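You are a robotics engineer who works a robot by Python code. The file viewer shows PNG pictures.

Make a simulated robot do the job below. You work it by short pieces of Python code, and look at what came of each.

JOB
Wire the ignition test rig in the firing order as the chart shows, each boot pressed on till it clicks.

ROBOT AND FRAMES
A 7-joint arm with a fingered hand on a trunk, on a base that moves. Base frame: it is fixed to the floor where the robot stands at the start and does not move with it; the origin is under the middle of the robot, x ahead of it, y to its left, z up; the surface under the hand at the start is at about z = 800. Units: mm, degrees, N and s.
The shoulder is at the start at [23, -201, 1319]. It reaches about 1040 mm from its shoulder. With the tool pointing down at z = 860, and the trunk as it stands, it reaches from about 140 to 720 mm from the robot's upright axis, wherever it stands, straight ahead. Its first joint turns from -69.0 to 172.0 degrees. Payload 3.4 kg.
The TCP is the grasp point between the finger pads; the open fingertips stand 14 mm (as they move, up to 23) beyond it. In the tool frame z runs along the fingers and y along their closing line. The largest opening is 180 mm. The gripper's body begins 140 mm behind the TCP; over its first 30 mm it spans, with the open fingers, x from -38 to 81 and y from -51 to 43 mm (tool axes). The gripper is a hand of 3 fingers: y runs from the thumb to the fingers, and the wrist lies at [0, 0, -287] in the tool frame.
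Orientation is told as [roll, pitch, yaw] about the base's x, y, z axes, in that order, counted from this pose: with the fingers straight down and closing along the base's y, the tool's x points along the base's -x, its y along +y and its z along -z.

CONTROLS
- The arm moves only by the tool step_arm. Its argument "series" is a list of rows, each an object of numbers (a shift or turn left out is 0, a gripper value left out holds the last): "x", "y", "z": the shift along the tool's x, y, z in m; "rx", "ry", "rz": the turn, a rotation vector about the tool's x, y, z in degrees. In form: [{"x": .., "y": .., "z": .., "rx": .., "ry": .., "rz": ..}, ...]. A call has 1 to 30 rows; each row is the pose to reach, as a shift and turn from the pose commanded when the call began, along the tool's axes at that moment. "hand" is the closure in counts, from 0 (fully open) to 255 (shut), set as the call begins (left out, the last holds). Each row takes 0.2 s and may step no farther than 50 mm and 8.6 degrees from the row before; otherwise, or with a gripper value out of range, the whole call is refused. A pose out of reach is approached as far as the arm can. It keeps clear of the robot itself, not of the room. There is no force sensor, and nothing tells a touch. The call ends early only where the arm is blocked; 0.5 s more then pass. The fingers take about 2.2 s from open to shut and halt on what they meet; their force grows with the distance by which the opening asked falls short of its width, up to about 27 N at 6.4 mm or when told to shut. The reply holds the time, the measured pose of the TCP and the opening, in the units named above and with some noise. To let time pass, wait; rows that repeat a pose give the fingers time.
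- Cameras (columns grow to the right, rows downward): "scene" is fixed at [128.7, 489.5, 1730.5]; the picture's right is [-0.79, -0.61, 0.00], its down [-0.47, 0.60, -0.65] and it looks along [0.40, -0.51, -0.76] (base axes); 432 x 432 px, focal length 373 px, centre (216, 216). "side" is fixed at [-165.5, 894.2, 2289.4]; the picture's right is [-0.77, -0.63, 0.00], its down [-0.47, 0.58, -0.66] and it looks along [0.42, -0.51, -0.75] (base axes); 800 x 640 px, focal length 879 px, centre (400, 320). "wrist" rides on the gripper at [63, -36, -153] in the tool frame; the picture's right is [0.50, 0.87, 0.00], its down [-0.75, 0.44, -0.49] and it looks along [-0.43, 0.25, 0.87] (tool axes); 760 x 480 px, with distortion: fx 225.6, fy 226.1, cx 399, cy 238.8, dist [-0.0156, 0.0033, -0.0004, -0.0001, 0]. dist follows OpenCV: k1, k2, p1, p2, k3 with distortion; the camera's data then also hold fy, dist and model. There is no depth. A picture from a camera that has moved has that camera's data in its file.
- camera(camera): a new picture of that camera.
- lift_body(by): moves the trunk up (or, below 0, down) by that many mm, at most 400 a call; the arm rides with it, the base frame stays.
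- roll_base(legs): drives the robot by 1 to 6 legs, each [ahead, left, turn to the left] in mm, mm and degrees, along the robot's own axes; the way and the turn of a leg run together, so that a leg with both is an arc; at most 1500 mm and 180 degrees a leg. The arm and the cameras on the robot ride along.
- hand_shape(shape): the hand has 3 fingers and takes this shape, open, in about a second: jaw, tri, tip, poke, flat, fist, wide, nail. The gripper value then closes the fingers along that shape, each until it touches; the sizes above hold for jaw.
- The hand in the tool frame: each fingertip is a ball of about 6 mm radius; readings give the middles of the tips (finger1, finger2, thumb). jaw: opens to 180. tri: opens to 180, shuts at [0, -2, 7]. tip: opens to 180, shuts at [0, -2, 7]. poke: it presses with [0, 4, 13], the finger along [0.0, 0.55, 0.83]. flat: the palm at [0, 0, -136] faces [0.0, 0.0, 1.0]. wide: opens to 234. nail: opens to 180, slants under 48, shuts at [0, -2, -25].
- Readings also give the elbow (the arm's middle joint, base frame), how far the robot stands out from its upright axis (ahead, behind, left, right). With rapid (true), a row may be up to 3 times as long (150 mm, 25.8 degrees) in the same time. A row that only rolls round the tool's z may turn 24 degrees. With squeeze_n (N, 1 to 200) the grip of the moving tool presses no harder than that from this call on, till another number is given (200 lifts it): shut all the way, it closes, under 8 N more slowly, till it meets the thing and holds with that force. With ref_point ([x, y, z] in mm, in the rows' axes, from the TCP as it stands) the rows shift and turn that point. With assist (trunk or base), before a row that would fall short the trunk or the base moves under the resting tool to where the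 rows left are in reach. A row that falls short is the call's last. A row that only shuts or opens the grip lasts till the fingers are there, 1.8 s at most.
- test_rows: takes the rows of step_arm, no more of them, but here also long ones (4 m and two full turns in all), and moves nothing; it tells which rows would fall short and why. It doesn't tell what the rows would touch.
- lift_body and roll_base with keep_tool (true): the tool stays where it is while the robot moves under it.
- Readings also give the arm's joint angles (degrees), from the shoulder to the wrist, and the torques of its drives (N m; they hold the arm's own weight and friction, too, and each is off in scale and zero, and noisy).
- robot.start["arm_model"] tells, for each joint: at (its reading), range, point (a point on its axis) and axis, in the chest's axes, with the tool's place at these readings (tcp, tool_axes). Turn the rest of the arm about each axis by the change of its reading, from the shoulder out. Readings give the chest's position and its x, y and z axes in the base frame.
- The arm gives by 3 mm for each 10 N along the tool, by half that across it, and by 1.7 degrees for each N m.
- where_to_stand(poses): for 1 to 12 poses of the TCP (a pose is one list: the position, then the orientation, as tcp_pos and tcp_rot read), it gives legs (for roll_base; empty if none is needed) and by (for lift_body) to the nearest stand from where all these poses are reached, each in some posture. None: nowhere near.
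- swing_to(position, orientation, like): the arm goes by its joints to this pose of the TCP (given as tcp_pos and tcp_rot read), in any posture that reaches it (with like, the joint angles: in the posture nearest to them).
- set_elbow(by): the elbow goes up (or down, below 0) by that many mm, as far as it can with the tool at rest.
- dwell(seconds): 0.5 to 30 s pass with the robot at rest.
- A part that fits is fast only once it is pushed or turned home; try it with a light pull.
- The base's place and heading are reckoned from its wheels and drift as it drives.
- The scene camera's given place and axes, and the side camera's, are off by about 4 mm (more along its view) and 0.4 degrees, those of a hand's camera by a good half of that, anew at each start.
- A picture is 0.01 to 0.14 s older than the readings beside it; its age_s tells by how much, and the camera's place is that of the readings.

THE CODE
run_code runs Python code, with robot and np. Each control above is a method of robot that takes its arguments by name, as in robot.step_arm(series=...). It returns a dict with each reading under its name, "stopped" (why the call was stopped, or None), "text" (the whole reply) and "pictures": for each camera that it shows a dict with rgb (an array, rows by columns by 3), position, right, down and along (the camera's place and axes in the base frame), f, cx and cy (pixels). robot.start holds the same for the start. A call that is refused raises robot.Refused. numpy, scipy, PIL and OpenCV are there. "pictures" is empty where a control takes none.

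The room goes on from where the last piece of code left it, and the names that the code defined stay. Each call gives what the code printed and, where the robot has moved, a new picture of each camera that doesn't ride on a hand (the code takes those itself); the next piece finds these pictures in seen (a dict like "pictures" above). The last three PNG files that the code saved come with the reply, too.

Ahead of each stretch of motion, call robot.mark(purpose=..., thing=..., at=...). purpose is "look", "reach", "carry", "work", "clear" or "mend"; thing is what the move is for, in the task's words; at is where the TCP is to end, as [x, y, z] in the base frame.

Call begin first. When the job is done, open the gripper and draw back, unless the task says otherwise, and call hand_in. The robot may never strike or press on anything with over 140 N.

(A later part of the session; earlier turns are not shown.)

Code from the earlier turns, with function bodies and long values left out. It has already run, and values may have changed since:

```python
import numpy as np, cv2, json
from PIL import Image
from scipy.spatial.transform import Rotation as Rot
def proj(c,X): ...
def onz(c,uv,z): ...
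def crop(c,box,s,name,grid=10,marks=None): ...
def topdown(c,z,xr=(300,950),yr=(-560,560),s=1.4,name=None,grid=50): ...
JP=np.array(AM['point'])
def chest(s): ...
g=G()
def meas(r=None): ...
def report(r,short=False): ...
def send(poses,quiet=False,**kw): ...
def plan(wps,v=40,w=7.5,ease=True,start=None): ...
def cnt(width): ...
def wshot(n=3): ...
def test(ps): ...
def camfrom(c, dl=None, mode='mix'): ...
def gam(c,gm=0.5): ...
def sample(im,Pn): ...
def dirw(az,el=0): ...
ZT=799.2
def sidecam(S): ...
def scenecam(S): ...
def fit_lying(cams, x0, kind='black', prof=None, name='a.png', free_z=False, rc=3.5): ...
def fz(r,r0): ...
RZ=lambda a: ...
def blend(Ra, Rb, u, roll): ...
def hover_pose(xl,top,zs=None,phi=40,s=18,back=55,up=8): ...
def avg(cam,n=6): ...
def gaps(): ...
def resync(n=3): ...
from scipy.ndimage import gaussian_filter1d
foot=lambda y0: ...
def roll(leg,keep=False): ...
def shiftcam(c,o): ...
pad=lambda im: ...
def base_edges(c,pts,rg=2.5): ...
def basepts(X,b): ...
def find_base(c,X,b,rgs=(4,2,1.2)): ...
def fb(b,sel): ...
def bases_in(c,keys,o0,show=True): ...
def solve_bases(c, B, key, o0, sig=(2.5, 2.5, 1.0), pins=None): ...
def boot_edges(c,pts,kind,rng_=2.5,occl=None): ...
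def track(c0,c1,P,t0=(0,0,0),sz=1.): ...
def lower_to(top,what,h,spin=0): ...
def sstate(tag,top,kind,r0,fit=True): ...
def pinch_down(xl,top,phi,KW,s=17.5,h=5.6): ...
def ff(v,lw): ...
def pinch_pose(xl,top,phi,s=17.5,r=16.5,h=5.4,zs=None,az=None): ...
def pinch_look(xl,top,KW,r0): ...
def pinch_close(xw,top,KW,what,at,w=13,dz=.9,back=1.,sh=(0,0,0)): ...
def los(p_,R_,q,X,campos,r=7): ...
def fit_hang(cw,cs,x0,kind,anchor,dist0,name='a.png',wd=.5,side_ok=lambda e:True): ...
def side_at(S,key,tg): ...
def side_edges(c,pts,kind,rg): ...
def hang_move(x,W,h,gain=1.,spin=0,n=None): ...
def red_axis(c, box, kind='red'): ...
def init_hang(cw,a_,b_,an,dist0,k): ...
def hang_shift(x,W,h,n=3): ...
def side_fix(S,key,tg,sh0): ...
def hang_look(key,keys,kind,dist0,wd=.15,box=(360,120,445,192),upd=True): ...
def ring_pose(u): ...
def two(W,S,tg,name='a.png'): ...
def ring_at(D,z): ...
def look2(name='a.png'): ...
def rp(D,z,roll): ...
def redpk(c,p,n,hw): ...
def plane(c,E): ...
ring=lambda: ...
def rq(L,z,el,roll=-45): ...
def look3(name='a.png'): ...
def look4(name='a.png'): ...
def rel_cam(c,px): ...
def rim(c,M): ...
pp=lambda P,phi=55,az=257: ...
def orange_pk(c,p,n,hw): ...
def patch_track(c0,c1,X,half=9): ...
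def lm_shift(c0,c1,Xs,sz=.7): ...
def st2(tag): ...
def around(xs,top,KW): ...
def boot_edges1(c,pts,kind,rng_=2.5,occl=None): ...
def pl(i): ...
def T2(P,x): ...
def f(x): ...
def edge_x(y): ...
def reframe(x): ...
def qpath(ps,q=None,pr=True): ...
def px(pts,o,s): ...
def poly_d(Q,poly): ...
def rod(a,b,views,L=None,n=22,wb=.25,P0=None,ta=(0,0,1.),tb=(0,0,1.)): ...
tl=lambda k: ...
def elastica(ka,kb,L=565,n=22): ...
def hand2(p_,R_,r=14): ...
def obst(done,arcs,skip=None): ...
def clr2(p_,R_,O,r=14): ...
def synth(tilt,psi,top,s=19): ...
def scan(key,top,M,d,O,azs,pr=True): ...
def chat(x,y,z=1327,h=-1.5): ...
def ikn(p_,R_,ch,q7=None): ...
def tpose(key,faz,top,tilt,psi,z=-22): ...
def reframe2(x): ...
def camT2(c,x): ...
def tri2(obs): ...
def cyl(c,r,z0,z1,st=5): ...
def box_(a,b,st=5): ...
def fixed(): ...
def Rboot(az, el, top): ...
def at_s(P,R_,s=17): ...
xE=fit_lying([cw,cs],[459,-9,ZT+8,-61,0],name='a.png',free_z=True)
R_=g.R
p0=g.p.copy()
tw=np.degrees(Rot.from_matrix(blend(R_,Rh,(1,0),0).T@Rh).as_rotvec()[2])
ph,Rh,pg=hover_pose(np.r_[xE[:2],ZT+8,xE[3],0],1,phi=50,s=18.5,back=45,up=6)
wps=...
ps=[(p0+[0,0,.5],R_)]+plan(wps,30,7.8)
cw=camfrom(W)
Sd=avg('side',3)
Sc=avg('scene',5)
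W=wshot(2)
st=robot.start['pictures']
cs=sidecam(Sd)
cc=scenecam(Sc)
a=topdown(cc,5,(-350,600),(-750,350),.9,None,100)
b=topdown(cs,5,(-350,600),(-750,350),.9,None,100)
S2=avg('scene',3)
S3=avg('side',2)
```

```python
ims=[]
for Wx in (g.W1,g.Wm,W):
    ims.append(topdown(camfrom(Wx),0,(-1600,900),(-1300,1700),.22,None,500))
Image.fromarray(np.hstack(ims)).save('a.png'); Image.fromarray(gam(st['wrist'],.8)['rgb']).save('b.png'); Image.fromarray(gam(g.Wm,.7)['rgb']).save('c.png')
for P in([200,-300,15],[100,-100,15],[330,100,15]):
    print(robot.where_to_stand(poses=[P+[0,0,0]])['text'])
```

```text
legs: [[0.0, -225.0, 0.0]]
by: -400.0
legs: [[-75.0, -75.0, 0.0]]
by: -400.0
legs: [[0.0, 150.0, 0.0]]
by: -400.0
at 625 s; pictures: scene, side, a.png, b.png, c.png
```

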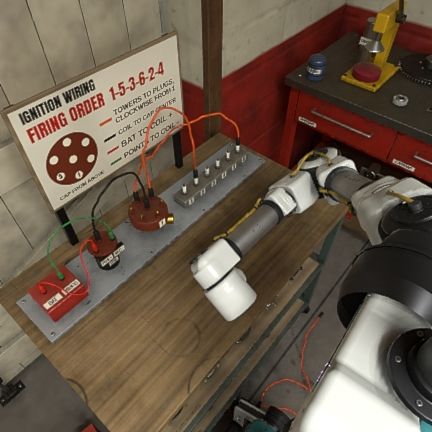

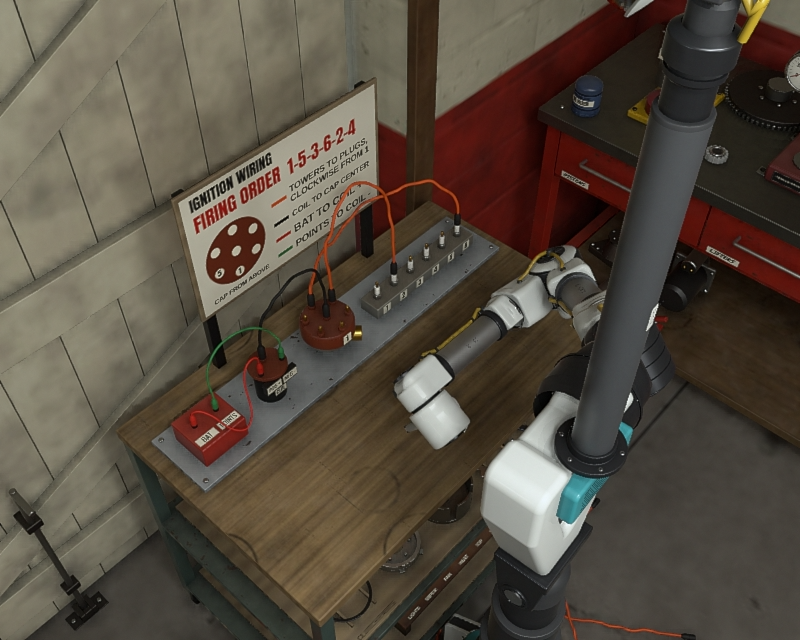

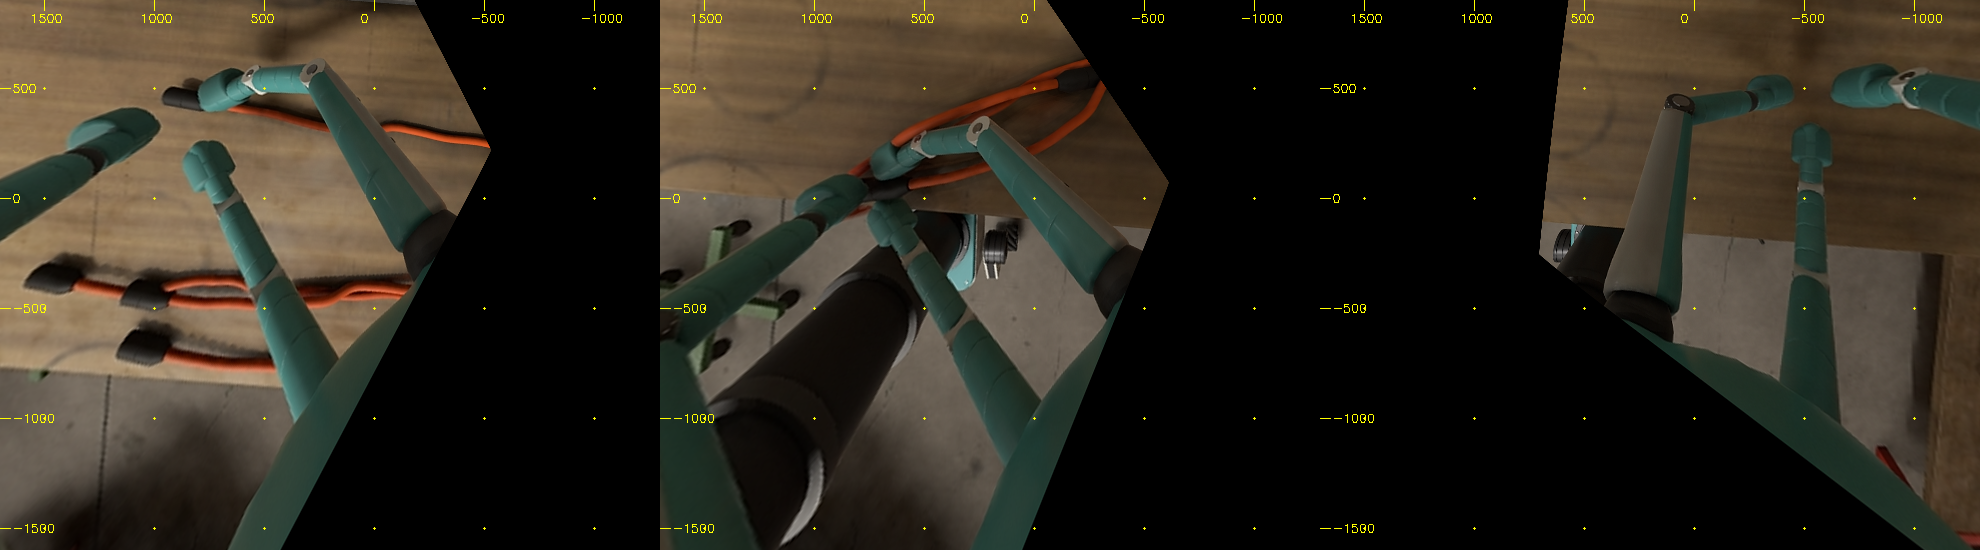

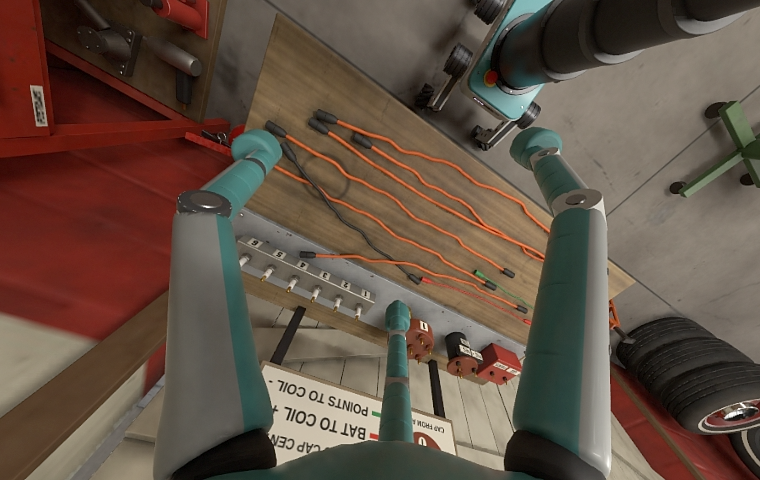

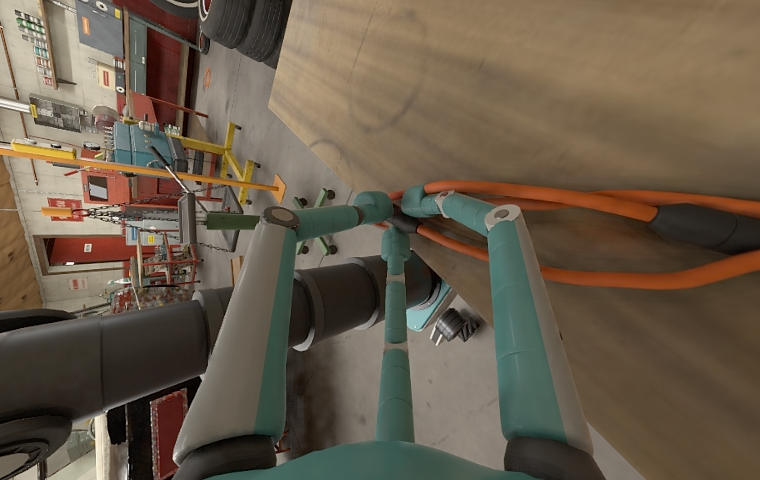

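```python
robot.mark(purpose="mend",thing="fallen plug leads: back away to reach them",at=[0,170,860])
b0_=np.array(g.last['robot x, y, heading'],float)
r=robot.roll_base(legs=[[-50,130,0],[-400,0,0]]); g.last=r; b1=np.array(r['robot x, y, heading'],float)
Q=RZ(b1[2]-b0_[2]); g.p=np.r_[b1[:2],0]+Q@(g.p-np.r_[b0_[:2],0]); g.R=Q@g.R; print(r['stopped'],b1); report(r)
W=wshot(4); cw=camfrom(W); Image.fromarray(gam(W,.7)['rgb']).save('b.png'); Sc=avg('scene',4); Sd=avg('side',3)
a=topdown(gam(cw,.7),5,(-450,500),(-700,700),.7,None,100); b=topdown(gam(scenecam(Sc),.7),5,(-450,500),(-700,700),.7,None,100); Image.fromarray(np.hstack([a,b])).save('a.png')
```

```text
None [-381.6  417.9   -2.3]
t 644.7 pos [-14.7 167.5 862.3] err [-2.4  1.9  3.1] rot [-0.1 -0.1 -0. ] w 23.4 stop None
  q [52.6, 46.1, -87.8, 126.7, -155.9, 111.7, 8.0] tau [15.95, 5.89, 7.27, 5.29, 0.57, 0.0, 0.08] elbow [-147.5, -45.0, 1149.5] tips [[16.1, 10.4, 8.2], [-16.1, 8.9, 7.0], [0.1, -18.2, 6.7]] chest [-394.9, 434.3, 1331.8]
at 645 s; pictures: scene, side, b.png, a.png
```

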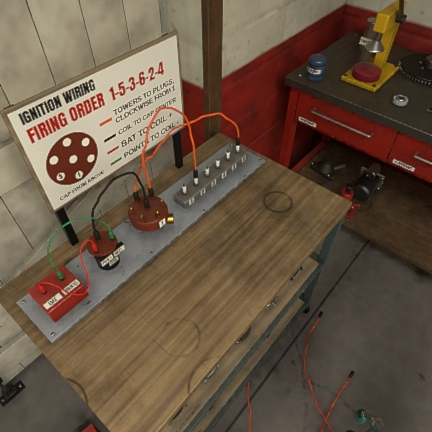

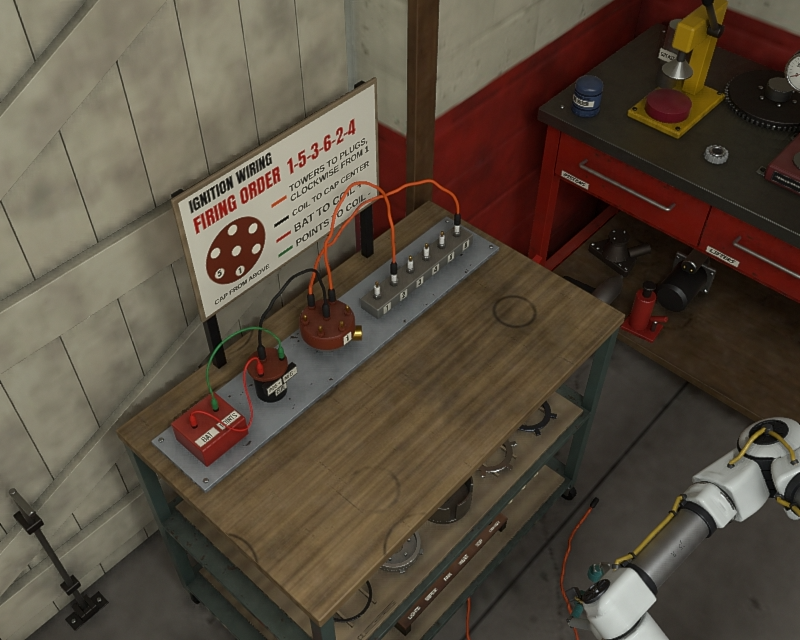

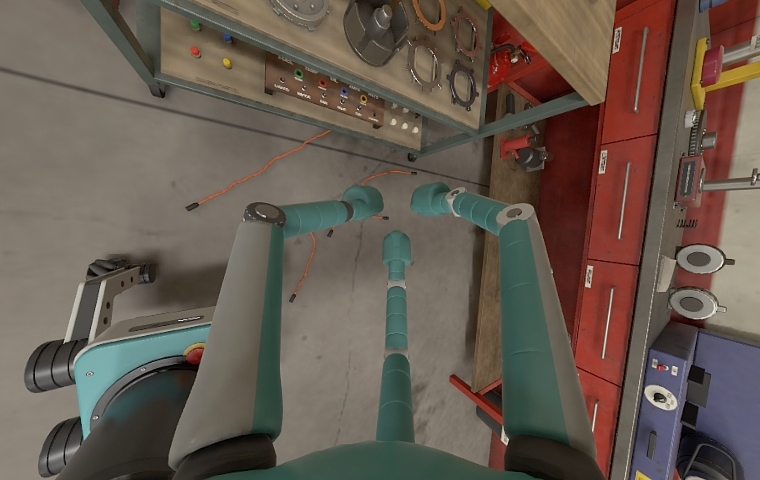

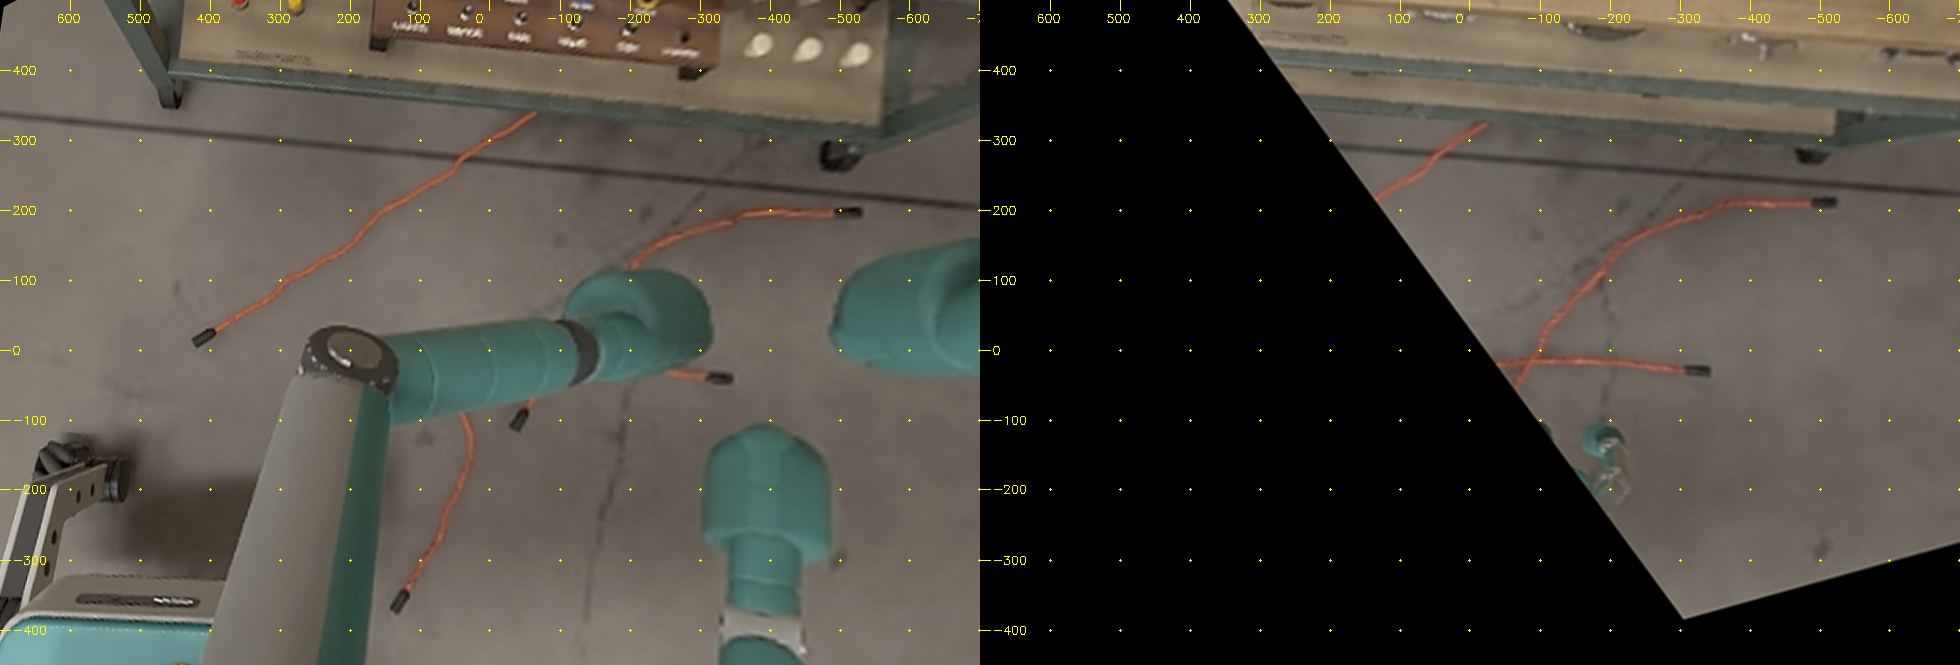

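```python
print(np.round(g.last['chest axes'],3).tolist(),g.last['trunk travel left (down, up)'])
g.Wf0=W
robot.mark(purpose="mend",thing="fallen plug leads: lower the trunk",at=[-15,167,460])
r=robot.lift_body(by=-400); g.last=r; print(r['stopped'],r['robot x, y, heading'],np.round(r['chest axes'],3).tolist(),r['trunk travel left (down, up)'],r['stands out']); g.p=g.p-[0,0,400]; report(r)
resync(); W=wshot(4); cw=camfrom(W); Image.fromarray(gam(W,.7)['rgb']).save('b.png')
topdown(gam(cw,.7),5,(-450,500),(-700,700),.9,'a.png',100);
```

```text
[[0.999, -0.038, 0.005], [0.038, 0.999, -0.012], [-0.005, 0.012, 1.0]] [-435.0, 107.0]
None [-381.9, 417.7, -2.3] [[0.876, -0.04, -0.481], [0.039, 0.999, -0.012], [0.482, -0.008, 0.876]] [-35.0, 507.0] [584.0, 282.0, 268.0, 409.0]
t 650.3 pos [-15.3 166.8 463.6] err [-3.   1.2  4.4] rot [-0.1 -0.5  0.2] w 23.4 stop None
  q [103.2, 24.4, -131.6, 139.4, -139.0, 113.1, 59.0] tau [16.46, -0.12, 4.71, 5.85, 1.15, 0.25, 0.13] elbow [111.1, 60.8, 798.4] tips [[16.1, 10.4, 8.2], [-16.1, 8.9, 7.0], [0.1, -18.2, 6.7]] chest [-241.9, 424.9, 934.1]
resync [-0.7  3.1  0.2]
at 650 s; pictures: scene, side, b.png, a.png
```

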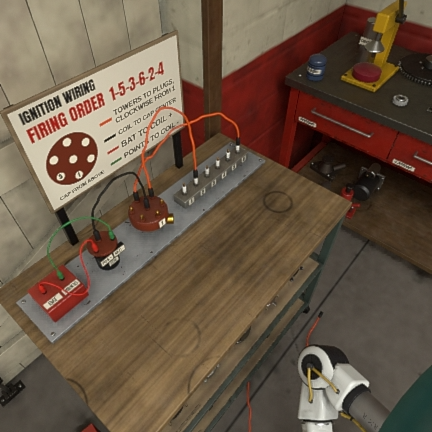

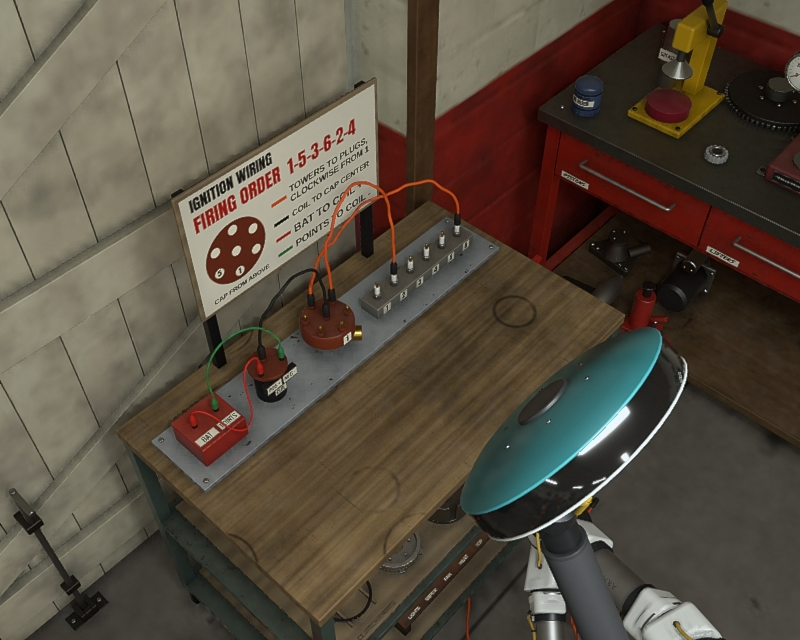

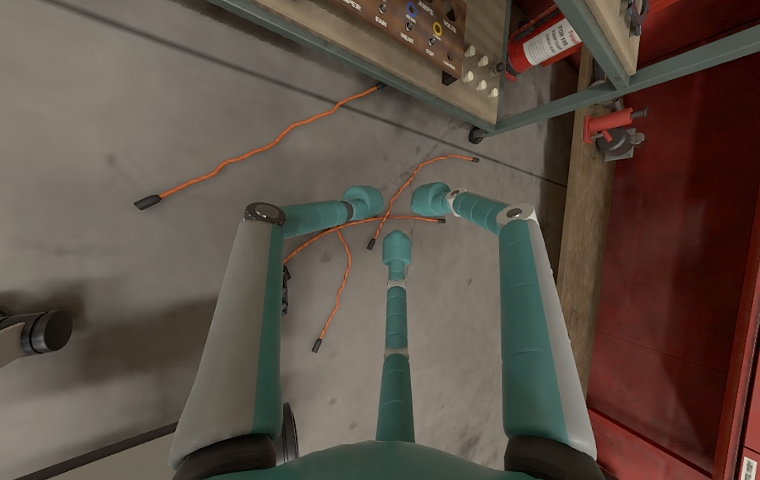

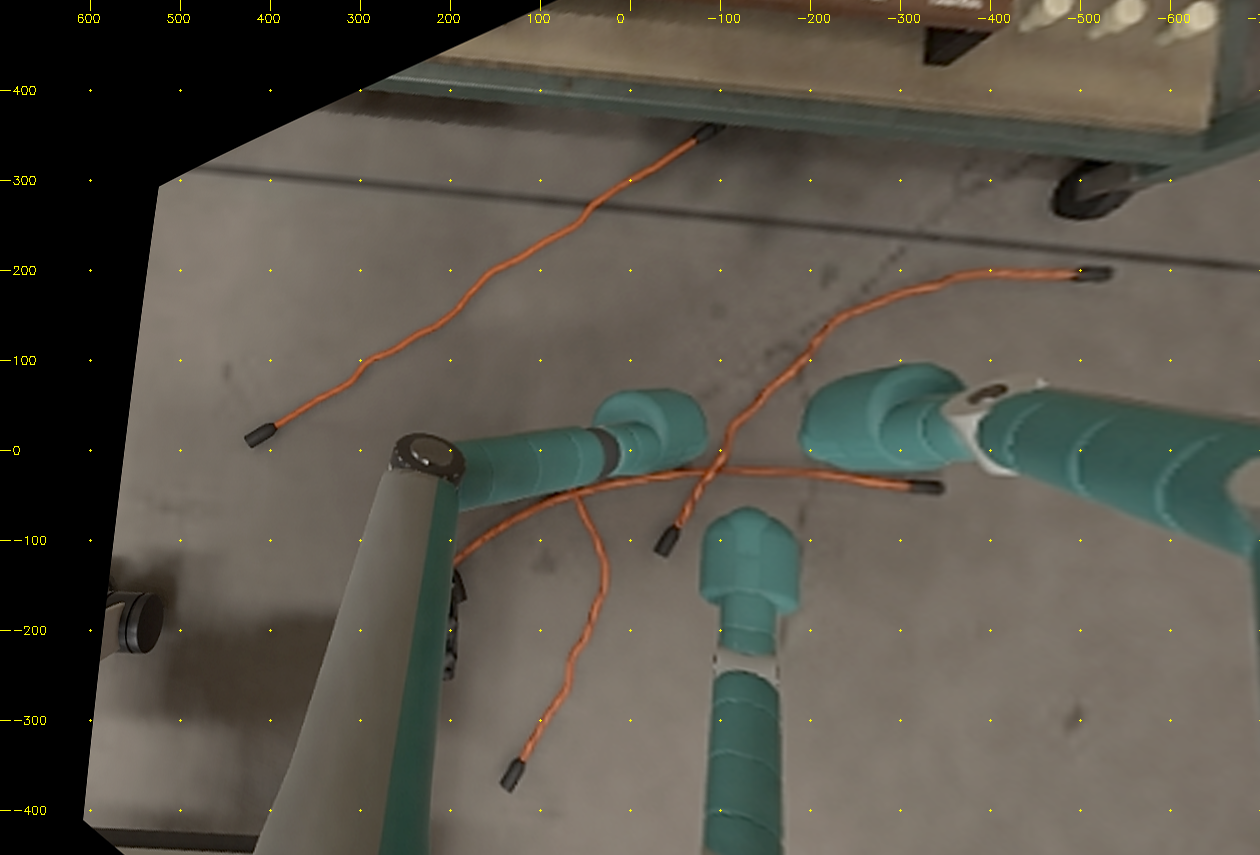

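```python
def Rdown(thaz,lean=0,laz=0):
    y=-dirw(thaz); z=np.array([0,0,-1.]); R_=np.array([np.cross(y,z),y,z]).T
    return Rot.from_rotvec(np.cross([0,0,-1.],dirw(laz))*np.radians(lean)).as_matrix()@R_
ch=chest(g.last); print('shoulder',(ch[0]+ch[1]@JP[1]).round())
for u in((225,162),(255,152),(275,142),(290,127)): print(onz(cw,u,3.5).round())
Rg=Rdown(38,12,0); ph=np.array([120,215,130.])
tw=np.degrees(Rot.from_matrix(blend(g.R,Rg,(1,0),0).T@Rg).as_rotvec()[2]); print(tw)
ps=plan([(g.p+(ph-g.p)*u,blend(g.R,Rg,min(1,u*1.3),tw)) for u in(.25,.5,.75,1)]); qpath(ps+[(np.array([145,212,14.]),Rg)]); test(ps+[(np.array([145,212,14.]),Rg)]);
```

```text
shoulder [-234.  230.  929.]
[100. 290.   4.]
[127. 235.   4.]
[154. 194.   4.]
[193. 161.   4.]
32.045816812866335
[[ 104   27 -133  138 -142  108   58    0]
 [ 103   33 -134  131 -149   92   58    0]
 [ 101   38 -133  121 -152   74   58    0]
 [  97   40 -131  108 -151   55   58    0]
 [  92   36 -130   93 -147   40   57    0]
 [  87   30 -130   79 -143   33   54    0]
 [  67   18 -119   34 -109   15    8    0]] [  67   18 -119   34 -109   15    8    0]
every row is in reach
fingertips at the last pose, as now bent (base frame): [[149.0, 189.0, 2.0], [131.0, 215.0, -1.0], [161.0, 219.0, 6.0]]
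at 650 s; pictures: scene, side
```

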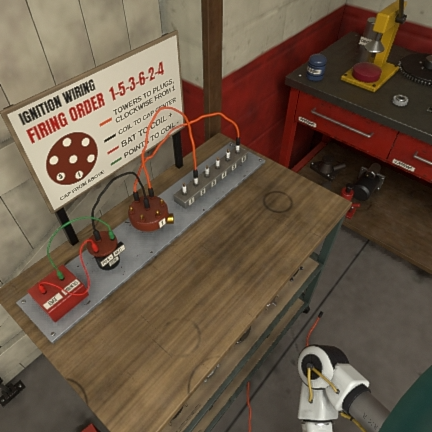

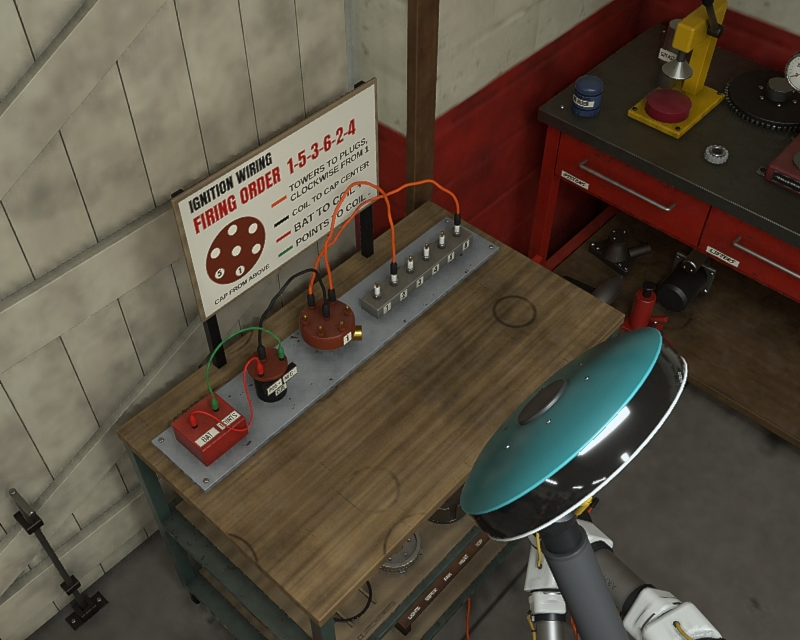

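```python
robot.mark(purpose="mend",thing="fallen plug lead: reach its cable on the floor",at=[140,212,14])
r=robot.lift_body(by=-33); g.last=r; g.p=g.p-[0,0,33]; report(r); resync()
Rg=Rdown(38); ph=np.array([120,212,140.])
ps=plan([(g.p+(ph-g.p)*u,blend(g.R,Rg,min(1,u*1.2),tw)) for u in(.25,.5,.75,1)]); test(ps+[(np.array([140,212,14.]),Rg)]); send(ps,hand=cnt(50))
W=wshot(4); g.Wf1=W; cw=camfrom(W); Image.fromarray(gam(W,.65)['rgb']).save('b.png')
topdown(gam(cw,.6),5,(-450,400),(-300,600),1.1,'a.png',100);
```

```text
t 651.5 pos [-15.1 166.5 429.4] err [ 0.6 -1.9 -0.5] rot [ 0.   0.5 -0.3] w 23.4 stop None
  q [107.0, 20.6, -134.3, 139.9, -136.9, 113.0, 64.7] tau [15.57, 0.63, 4.94, 5.71, 1.22, 0.26, 0.13] elbow [134.5, 89.5, 761.6] tips [[16.1, 10.4, 8.2], [-16.1, 8.9, 7.0], [0.1, -18.2, 6.7]] chest [-223.0, 423.4, 902.2]
resync [-1.3  1.9  0.5]
every row is in reach
fingertips at the last pose, as now bent (base frame): [[147.0, 191.0, 4.0], [128.0, 217.0, 5.0], [159.0, 221.0, 5.0]]
t 655.0 pos [124.6 209.9 139.5] err [ 4.6 -2.1 -0.5] rot [-0.1 -0.5  0.2] w 49.2 stop None
  q [92.5, 35.4, -122.3, 79.0, -115.7, 38.5, 23.3] tau [18.8, 3.56, 6.22, 3.08, 0.87, -0.23, 0.05] elbow [59.4, 0.1, 701.3] tips [[26.8, 15.6, 8.2], [-27.4, 14.4, 7.0], [0.7, -31.7, 7.6]] chest [-223.5, 422.4, 901.6]
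at 655 s; pictures: scene, side, b.png, a.png
```

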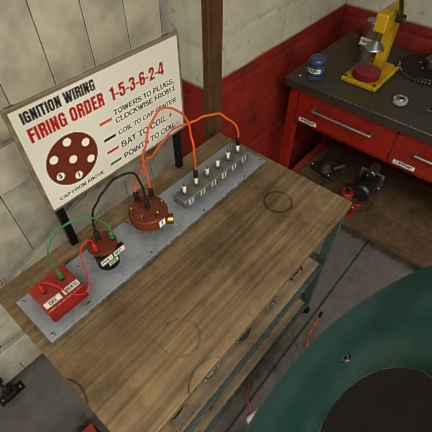

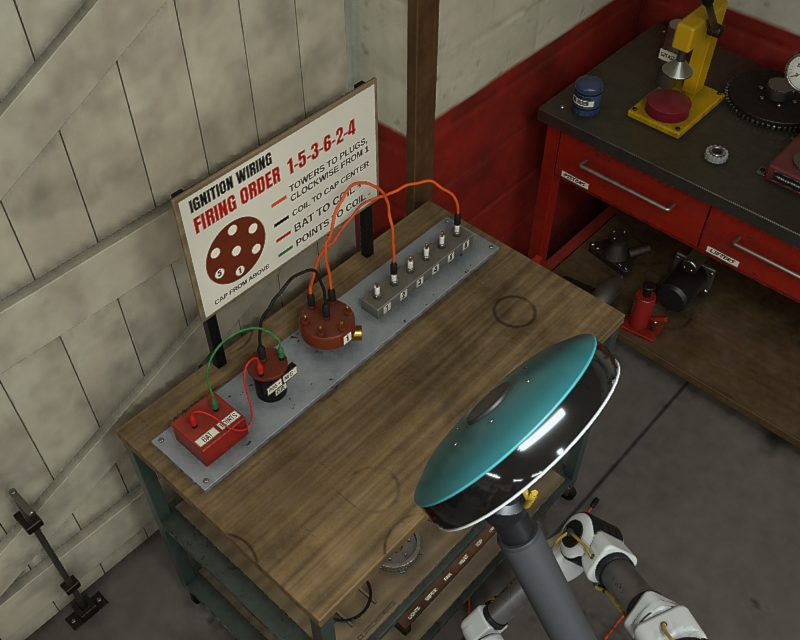

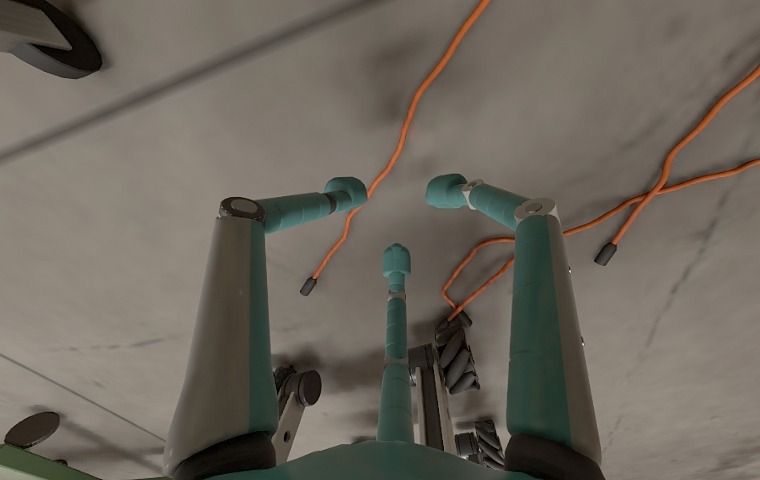

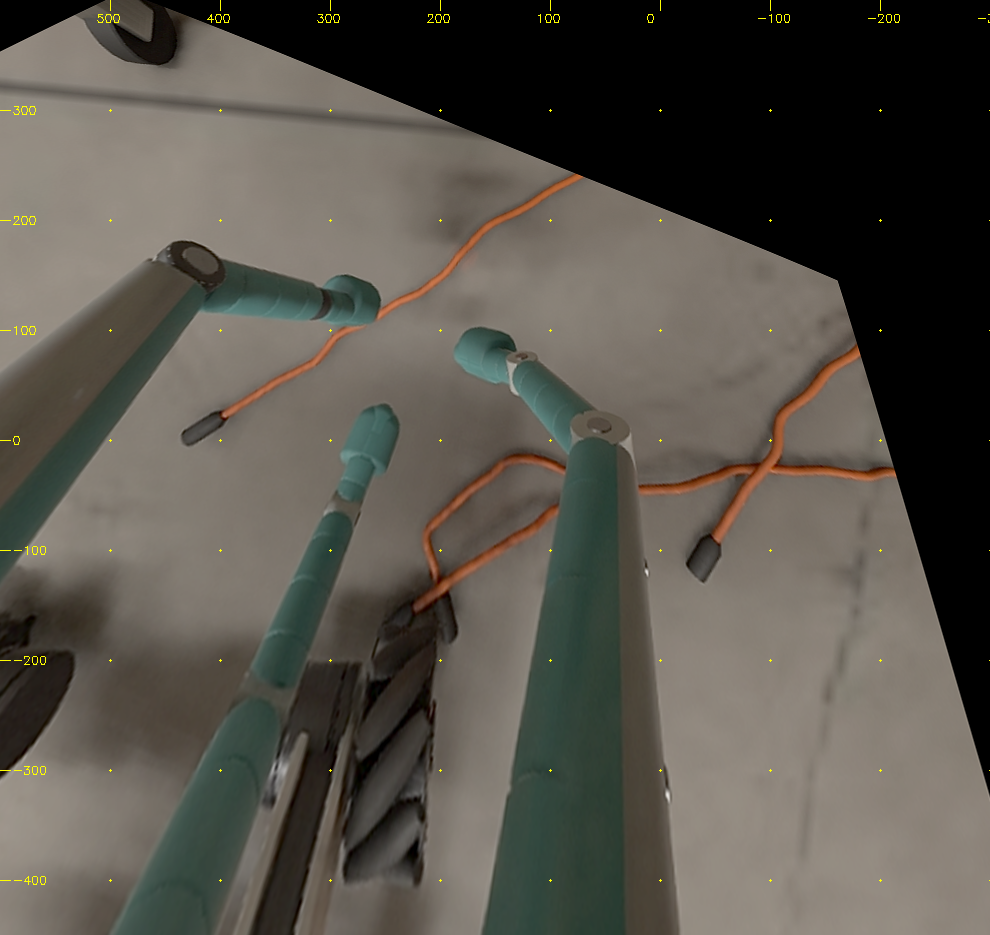

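```python
W=wshot(10); g.Wf1=W; cw=camfrom(W); crop(gam(W,.5),(425,285,495,355),13,'a.png',grid=10);
print([onz(cw,u,6).round() for u in((452,317),(440,330),(461,313),(471,323),(457,309))])
print(np.round(g.last['chest axes'],3).tolist(),g.last['robot x, y, heading'])
```

```text
[array([-147.,  214.,    6.]), array([-172.,  244.,    6.]), array([-144.,  197.,    6.]), array([-176.,  186.,    6.]), array([-131.,  201.,    6.])]
[[0.838, -0.039, -0.544], [0.039, 0.999, -0.011], [0.544, -0.012, 0.839]] [-382.0, 417.8, -2.3]
at 655 s; pictures: a.png
```

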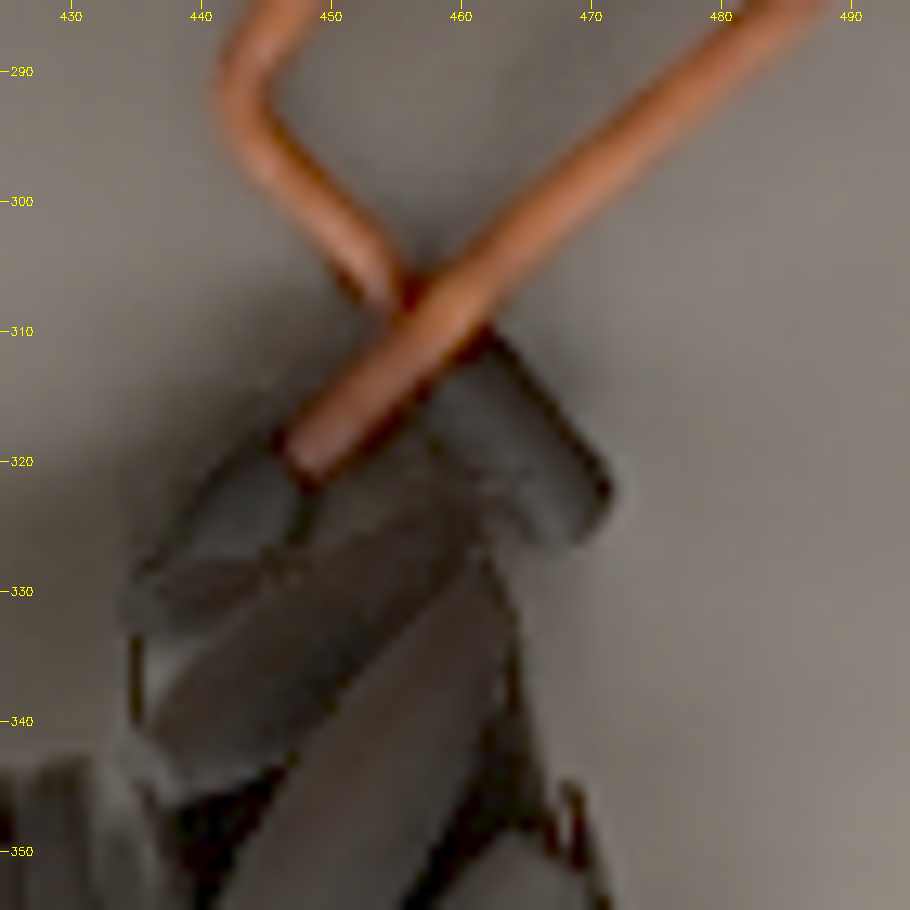

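```python
robot.mark(purpose="mend",thing="fallen plug lead: get the wheel off its boot",at=list(g.p.round()))
roll([-50,0,0],keep=True); print(np.round(g.last['chest axes'],3).tolist()); resync()
W=wshot(6); g.Wf2=W; cw=camfrom(W); crop(gam(W,.5),(400,220,560,380),6,'a.png',grid=20); Image.fromarray(gam(W,.65)['rgb']).save('b.png')
```

```text
None [-434.3  422.2   -2.3]
t 656.8 pos [125.6 207.5 133.4] err [ 5.6 -4.5 -6.6] rot [ 0.  -0.2  0.1] w 49.2 stop None
  q [93.7, 33.7, -120.1, 73.6, -109.5, 40.1, 15.8] tau [20.39, 4.25, 6.47, 2.78, 0.84, -0.22, 0.06] elbow [17.6, 10.0, 705.5] tips [[26.8, 15.6, 8.2], [-27.4, 14.4, 7.0], [0.7, -31.7, 7.6]] chest [-260.4, 409.8, 895.3]
[[0.83, -0.033, -0.556], [0.042, 0.999, 0.004], [0.556, -0.027, 0.831]]
resync [-1.4  2.2  2.8]
at 657 s; pictures: scene, side, a.png, b.png
```

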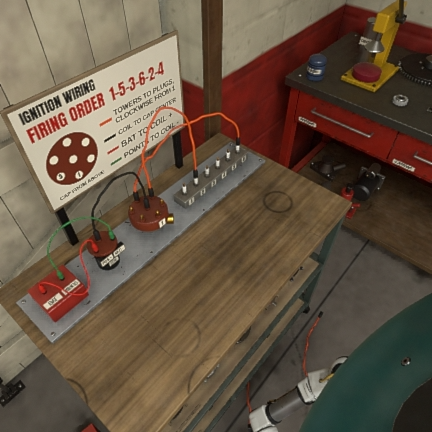

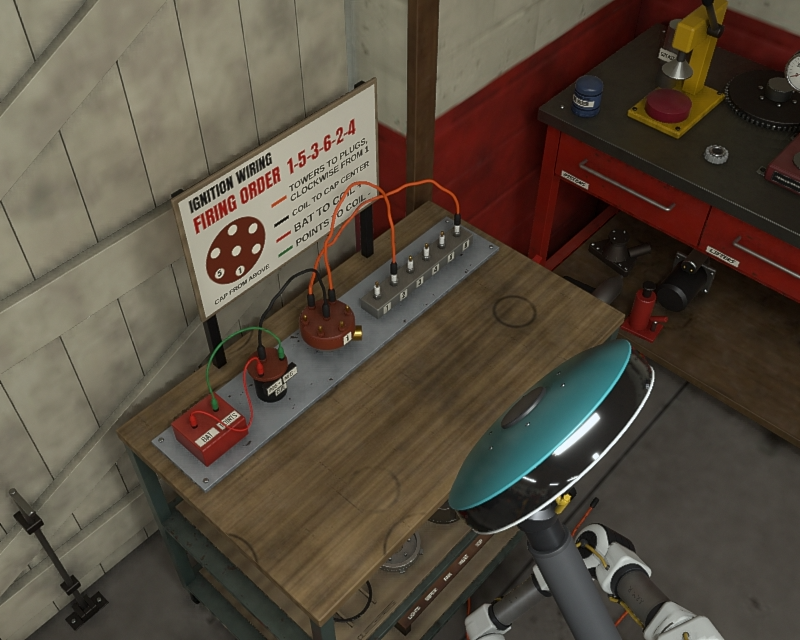

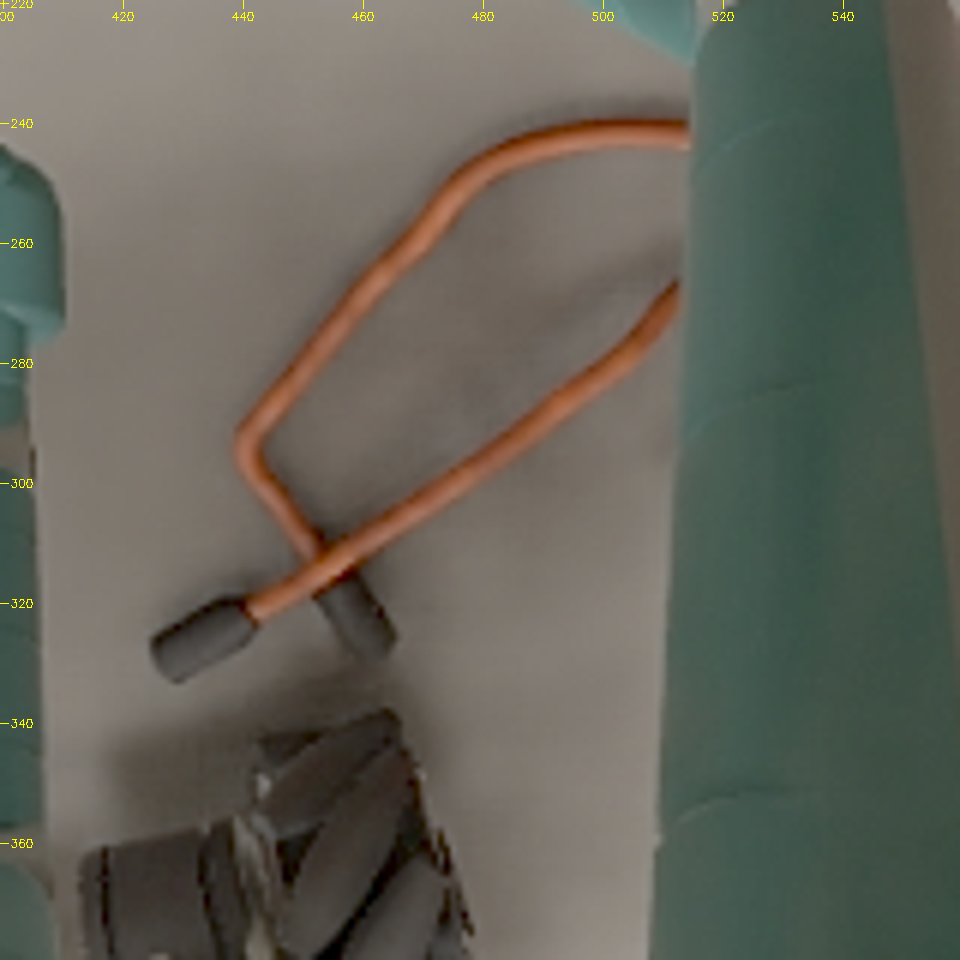

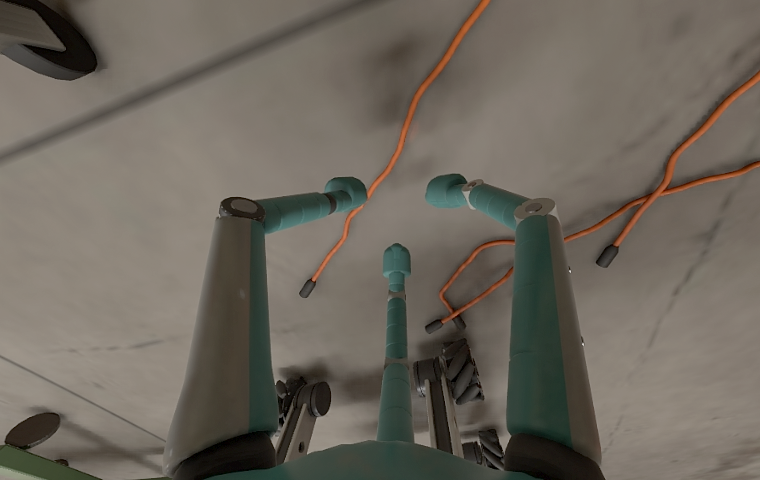

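```python
def trace(c,P0,az,z,ss,hw=14):
    # follow an orange cable lying at height z: returns centre points
    out=[]; n=dirw(az+90); t=np.arange(-hw,hw+.01,.25); P0=np.array(P0,float); P0[2]=z
    for s_ in ss:
        P=P0+dirw(az)*s_+t[:,None]*n; v=sample(c['rgb'].astype(np.float32),proj(c,P)); y=(v[:,0]-v[:,1])/(v.sum(1)+20); y=gaussian_filter1d(y,2); teal=(v[:,1]>v[:,0]+3)
        th=(y.max()+np.percentile(y,20))/2; i=np.where(y>th)[0]
        if y.max()<.14 or i[0]==0 or i[-1]==len(t)-1 or len(i)<(i[-1]-i[0])*.9 or teal[max(i[0]-6,0):i[-1]+7].any(): continue
        out.append(np.r_[(P[i[0]]+P[i[-1]])/2,t[i[-1]]-t[i[0]],s_])
    return np.array(out).reshape(-1,5)
T_=trace(cw,[168,182,0],135,3.5,np.arange(-50,51,10),20); print(T_.round(1))
def linefit(T_):
    c_=T_[:,:3].mean(0); v=np.linalg.svd(T_[:,:3]-c_)[2][0]; v*=np.sign(v@(T_[-1,:3]-T_[0,:3])); return c_,np.degrees(np.arctan2(v[1],v[0]))
Pc,azc=linefit(T_[np.abs(T_[:,4])<=20]); print(Pc,azc)
Rg=Rdown(azc-90); ps=plan([(np.r_[Pc[:2]+(g.p-Pc)[:2]*.2,75],blend(g.R,Rg,.8,0)),(np.r_[Pc[:2],30],Rg)],30); test(ps+[(np.r_[Pc[:2],10],Rg)])
robot.mark(purpose="mend",thing="fallen plug lead: grip its cable",at=list(np.r_[Pc[:2],13].round()))
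send(ps,hand=cnt(30)); W=wshot(3); cw=camfrom(W); T_=trace(cw,Pc,azc,3.5,np.arange(-60,61,8)); print(T_.round(1)); crop(gam(W,.7),(300,100,500,300),4,'a.png',grid=0,marks=proj(cw,T_[:,:3]));
```

```text
[[202.1 145.4   3.5   7.5 -50. ]
 [197.  154.4   3.5   7.  -40. ]
 [190.5 162.    3.5   7.  -30. ]
 [183.  168.7   3.5   7.  -20. ]
 [175.7 175.5   3.5   7.2 -10. ]
 [168.3 182.3   3.5   7.2   0. ]
 [160.3 188.5   3.5   6.8  10. ]
 [152.8 195.1   3.5   7.   20. ]
 [146.7 203.1   3.5   7.2  30. ]
 [140.4 211.    3.5   7.   40. ]
 [134.9 219.7   3.5   7.5  50. ]]
[168.01767767 182.01767767   3.5       ] 139.1476139198133
every row is in reach
fingertips at the last pose, as now bent (base frame): [[177.0, 151.0, 7.0], [137.0, 187.0, 8.0], [188.0, 204.0, 8.0]]
t 659.4 pos [166.6 180.2  35.4] err [-1.4 -1.8  5.4] rot [ 0.  -0.3 -0.4] w 29.9 stop None
  q [79.1, 23.3, -111.6, 38.8, -90.4, 33.7, -26.9] tau [20.78, 5.01, 4.48, 1.79, 0.64, -0.12, 0.14] elbow [-8.1, 78.1, 624.8] tips [[18.2, 10.8, 7.3], [-19.0, 10.5, 6.2], [0.6, -21.0, 7.3]] chest [-260.3, 410.0, 895.3]
[[207.7 136.2   3.5   7.  -60. ]
 [203.9 144.    3.5   7.5 -52. ]
 [199.8 151.5   3.5   7.  -44. ]
 [195.1 158.3   3.5   6.5 -36. ]
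 [189.4 163.9   3.5   6.5 -28. ]
 [183.3 169.1   3.5   7.5 -20. ]
 [177.6 174.7   3.5   7.  -12. ]
 [171.8 180.3   3.5   6.8  -4. ]
 [165.4 185.1   3.5   6.8   4. ]
 [159.  190.    3.5   7.2  12. ]
 [153.6 196.    3.5   6.8  20. ]
 [148.7 202.5   3.5   6.8  28. ]
 [143.6 208.9   3.5   7.8  36. ]
 [139.1 215.8   3.5   7.2  44. ]]
at 659 s; pictures: scene, side, a.png
```

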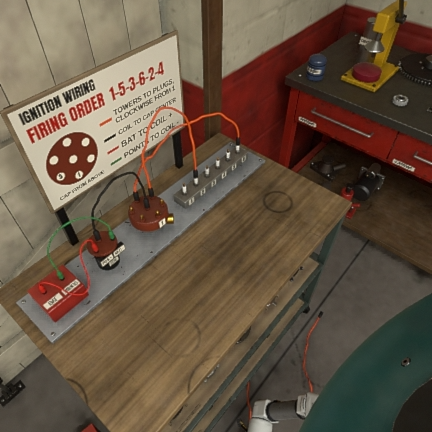

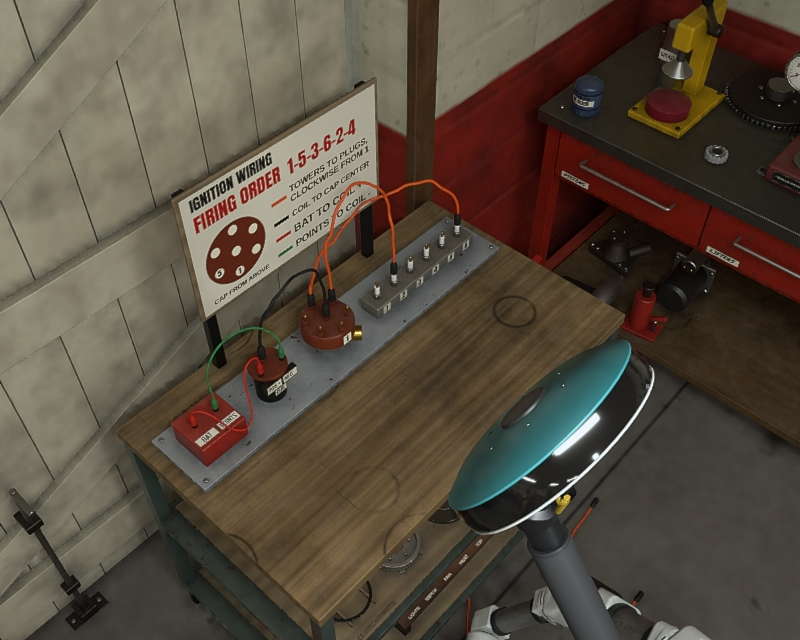

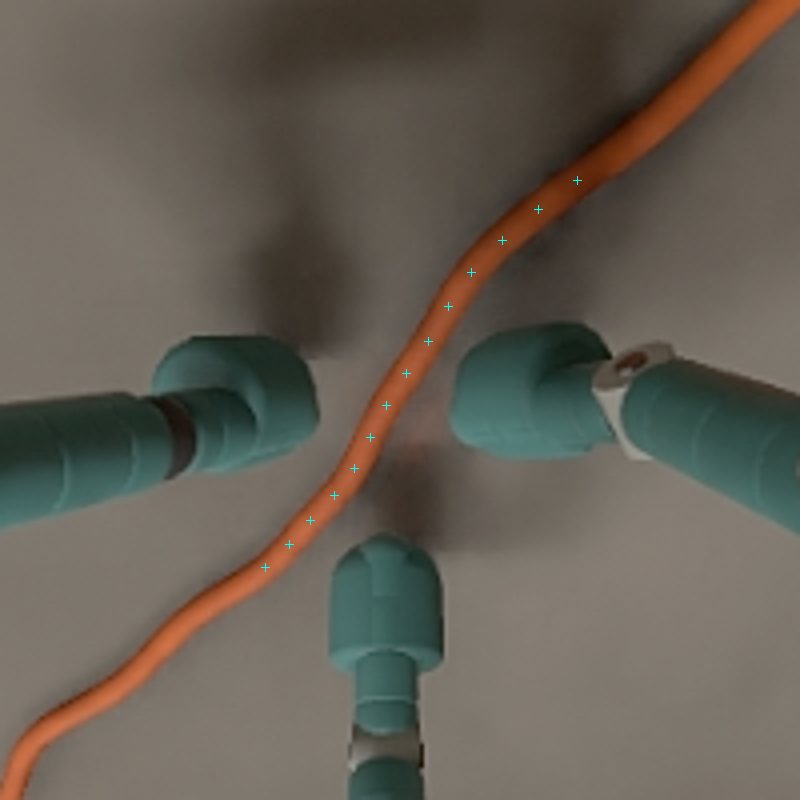

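```python
g.p=meas()[0]+[0,1,.3]
def floor_grab(Pc,Rg,z0=0.,sq=14,zt=12.6):
    r0=g.last; p=np.r_[Pc[:2],z0]; d0=g.p-(p+[0,0,zt])
    send([(p+[0,0,zt]+d0*[a*a,a*a,a],Rg) for a in(.6,.28,.08,0)],quiet=True); pm,Rm=meas(); print('down F',fz(g.last,r0).round(1),'err',(pm-g.p).round(1),'tipz',((pm+np.array(g.last['fingertips'])@Rm.T)[:,2]-z0).round(1))
    pg=g.p.copy(); send([(pg,Rg)]*3,hand=255,squeeze_n=sq,quiet=True); print('shut',g.last['gripper_width'],g.last['fingertips'])
    send([(pg+[0,0,z],Rg) for z in(3,9,20,35,48)],quiet=True); W=wshot(2); print('lift',g.last['gripper_width'],g.last['fingertips']); crop(gam(W,.7),(300,110,500,310),4,'a.png',grid=0); return W
W=floor_grab(Pc+dirw(azc+90)*2,Rg)
```

```text
down F [-1.1 -0.7 11.3] err [ 1.5 -0.3  1.5] tipz [7.7 6.9 6.9]
shut 9.9 [[10.8, 7.1, 8.2], [-14.6, 8.0, 7.1], [-0.3, -9.4, 7.6]]
lift 0.8 [[7.1, 4.1, 8.3], [-2.4, 5.7, 5.5], [0.3, -6.5, 8.5]]
at 664 s; pictures: scene, side, a.png
```

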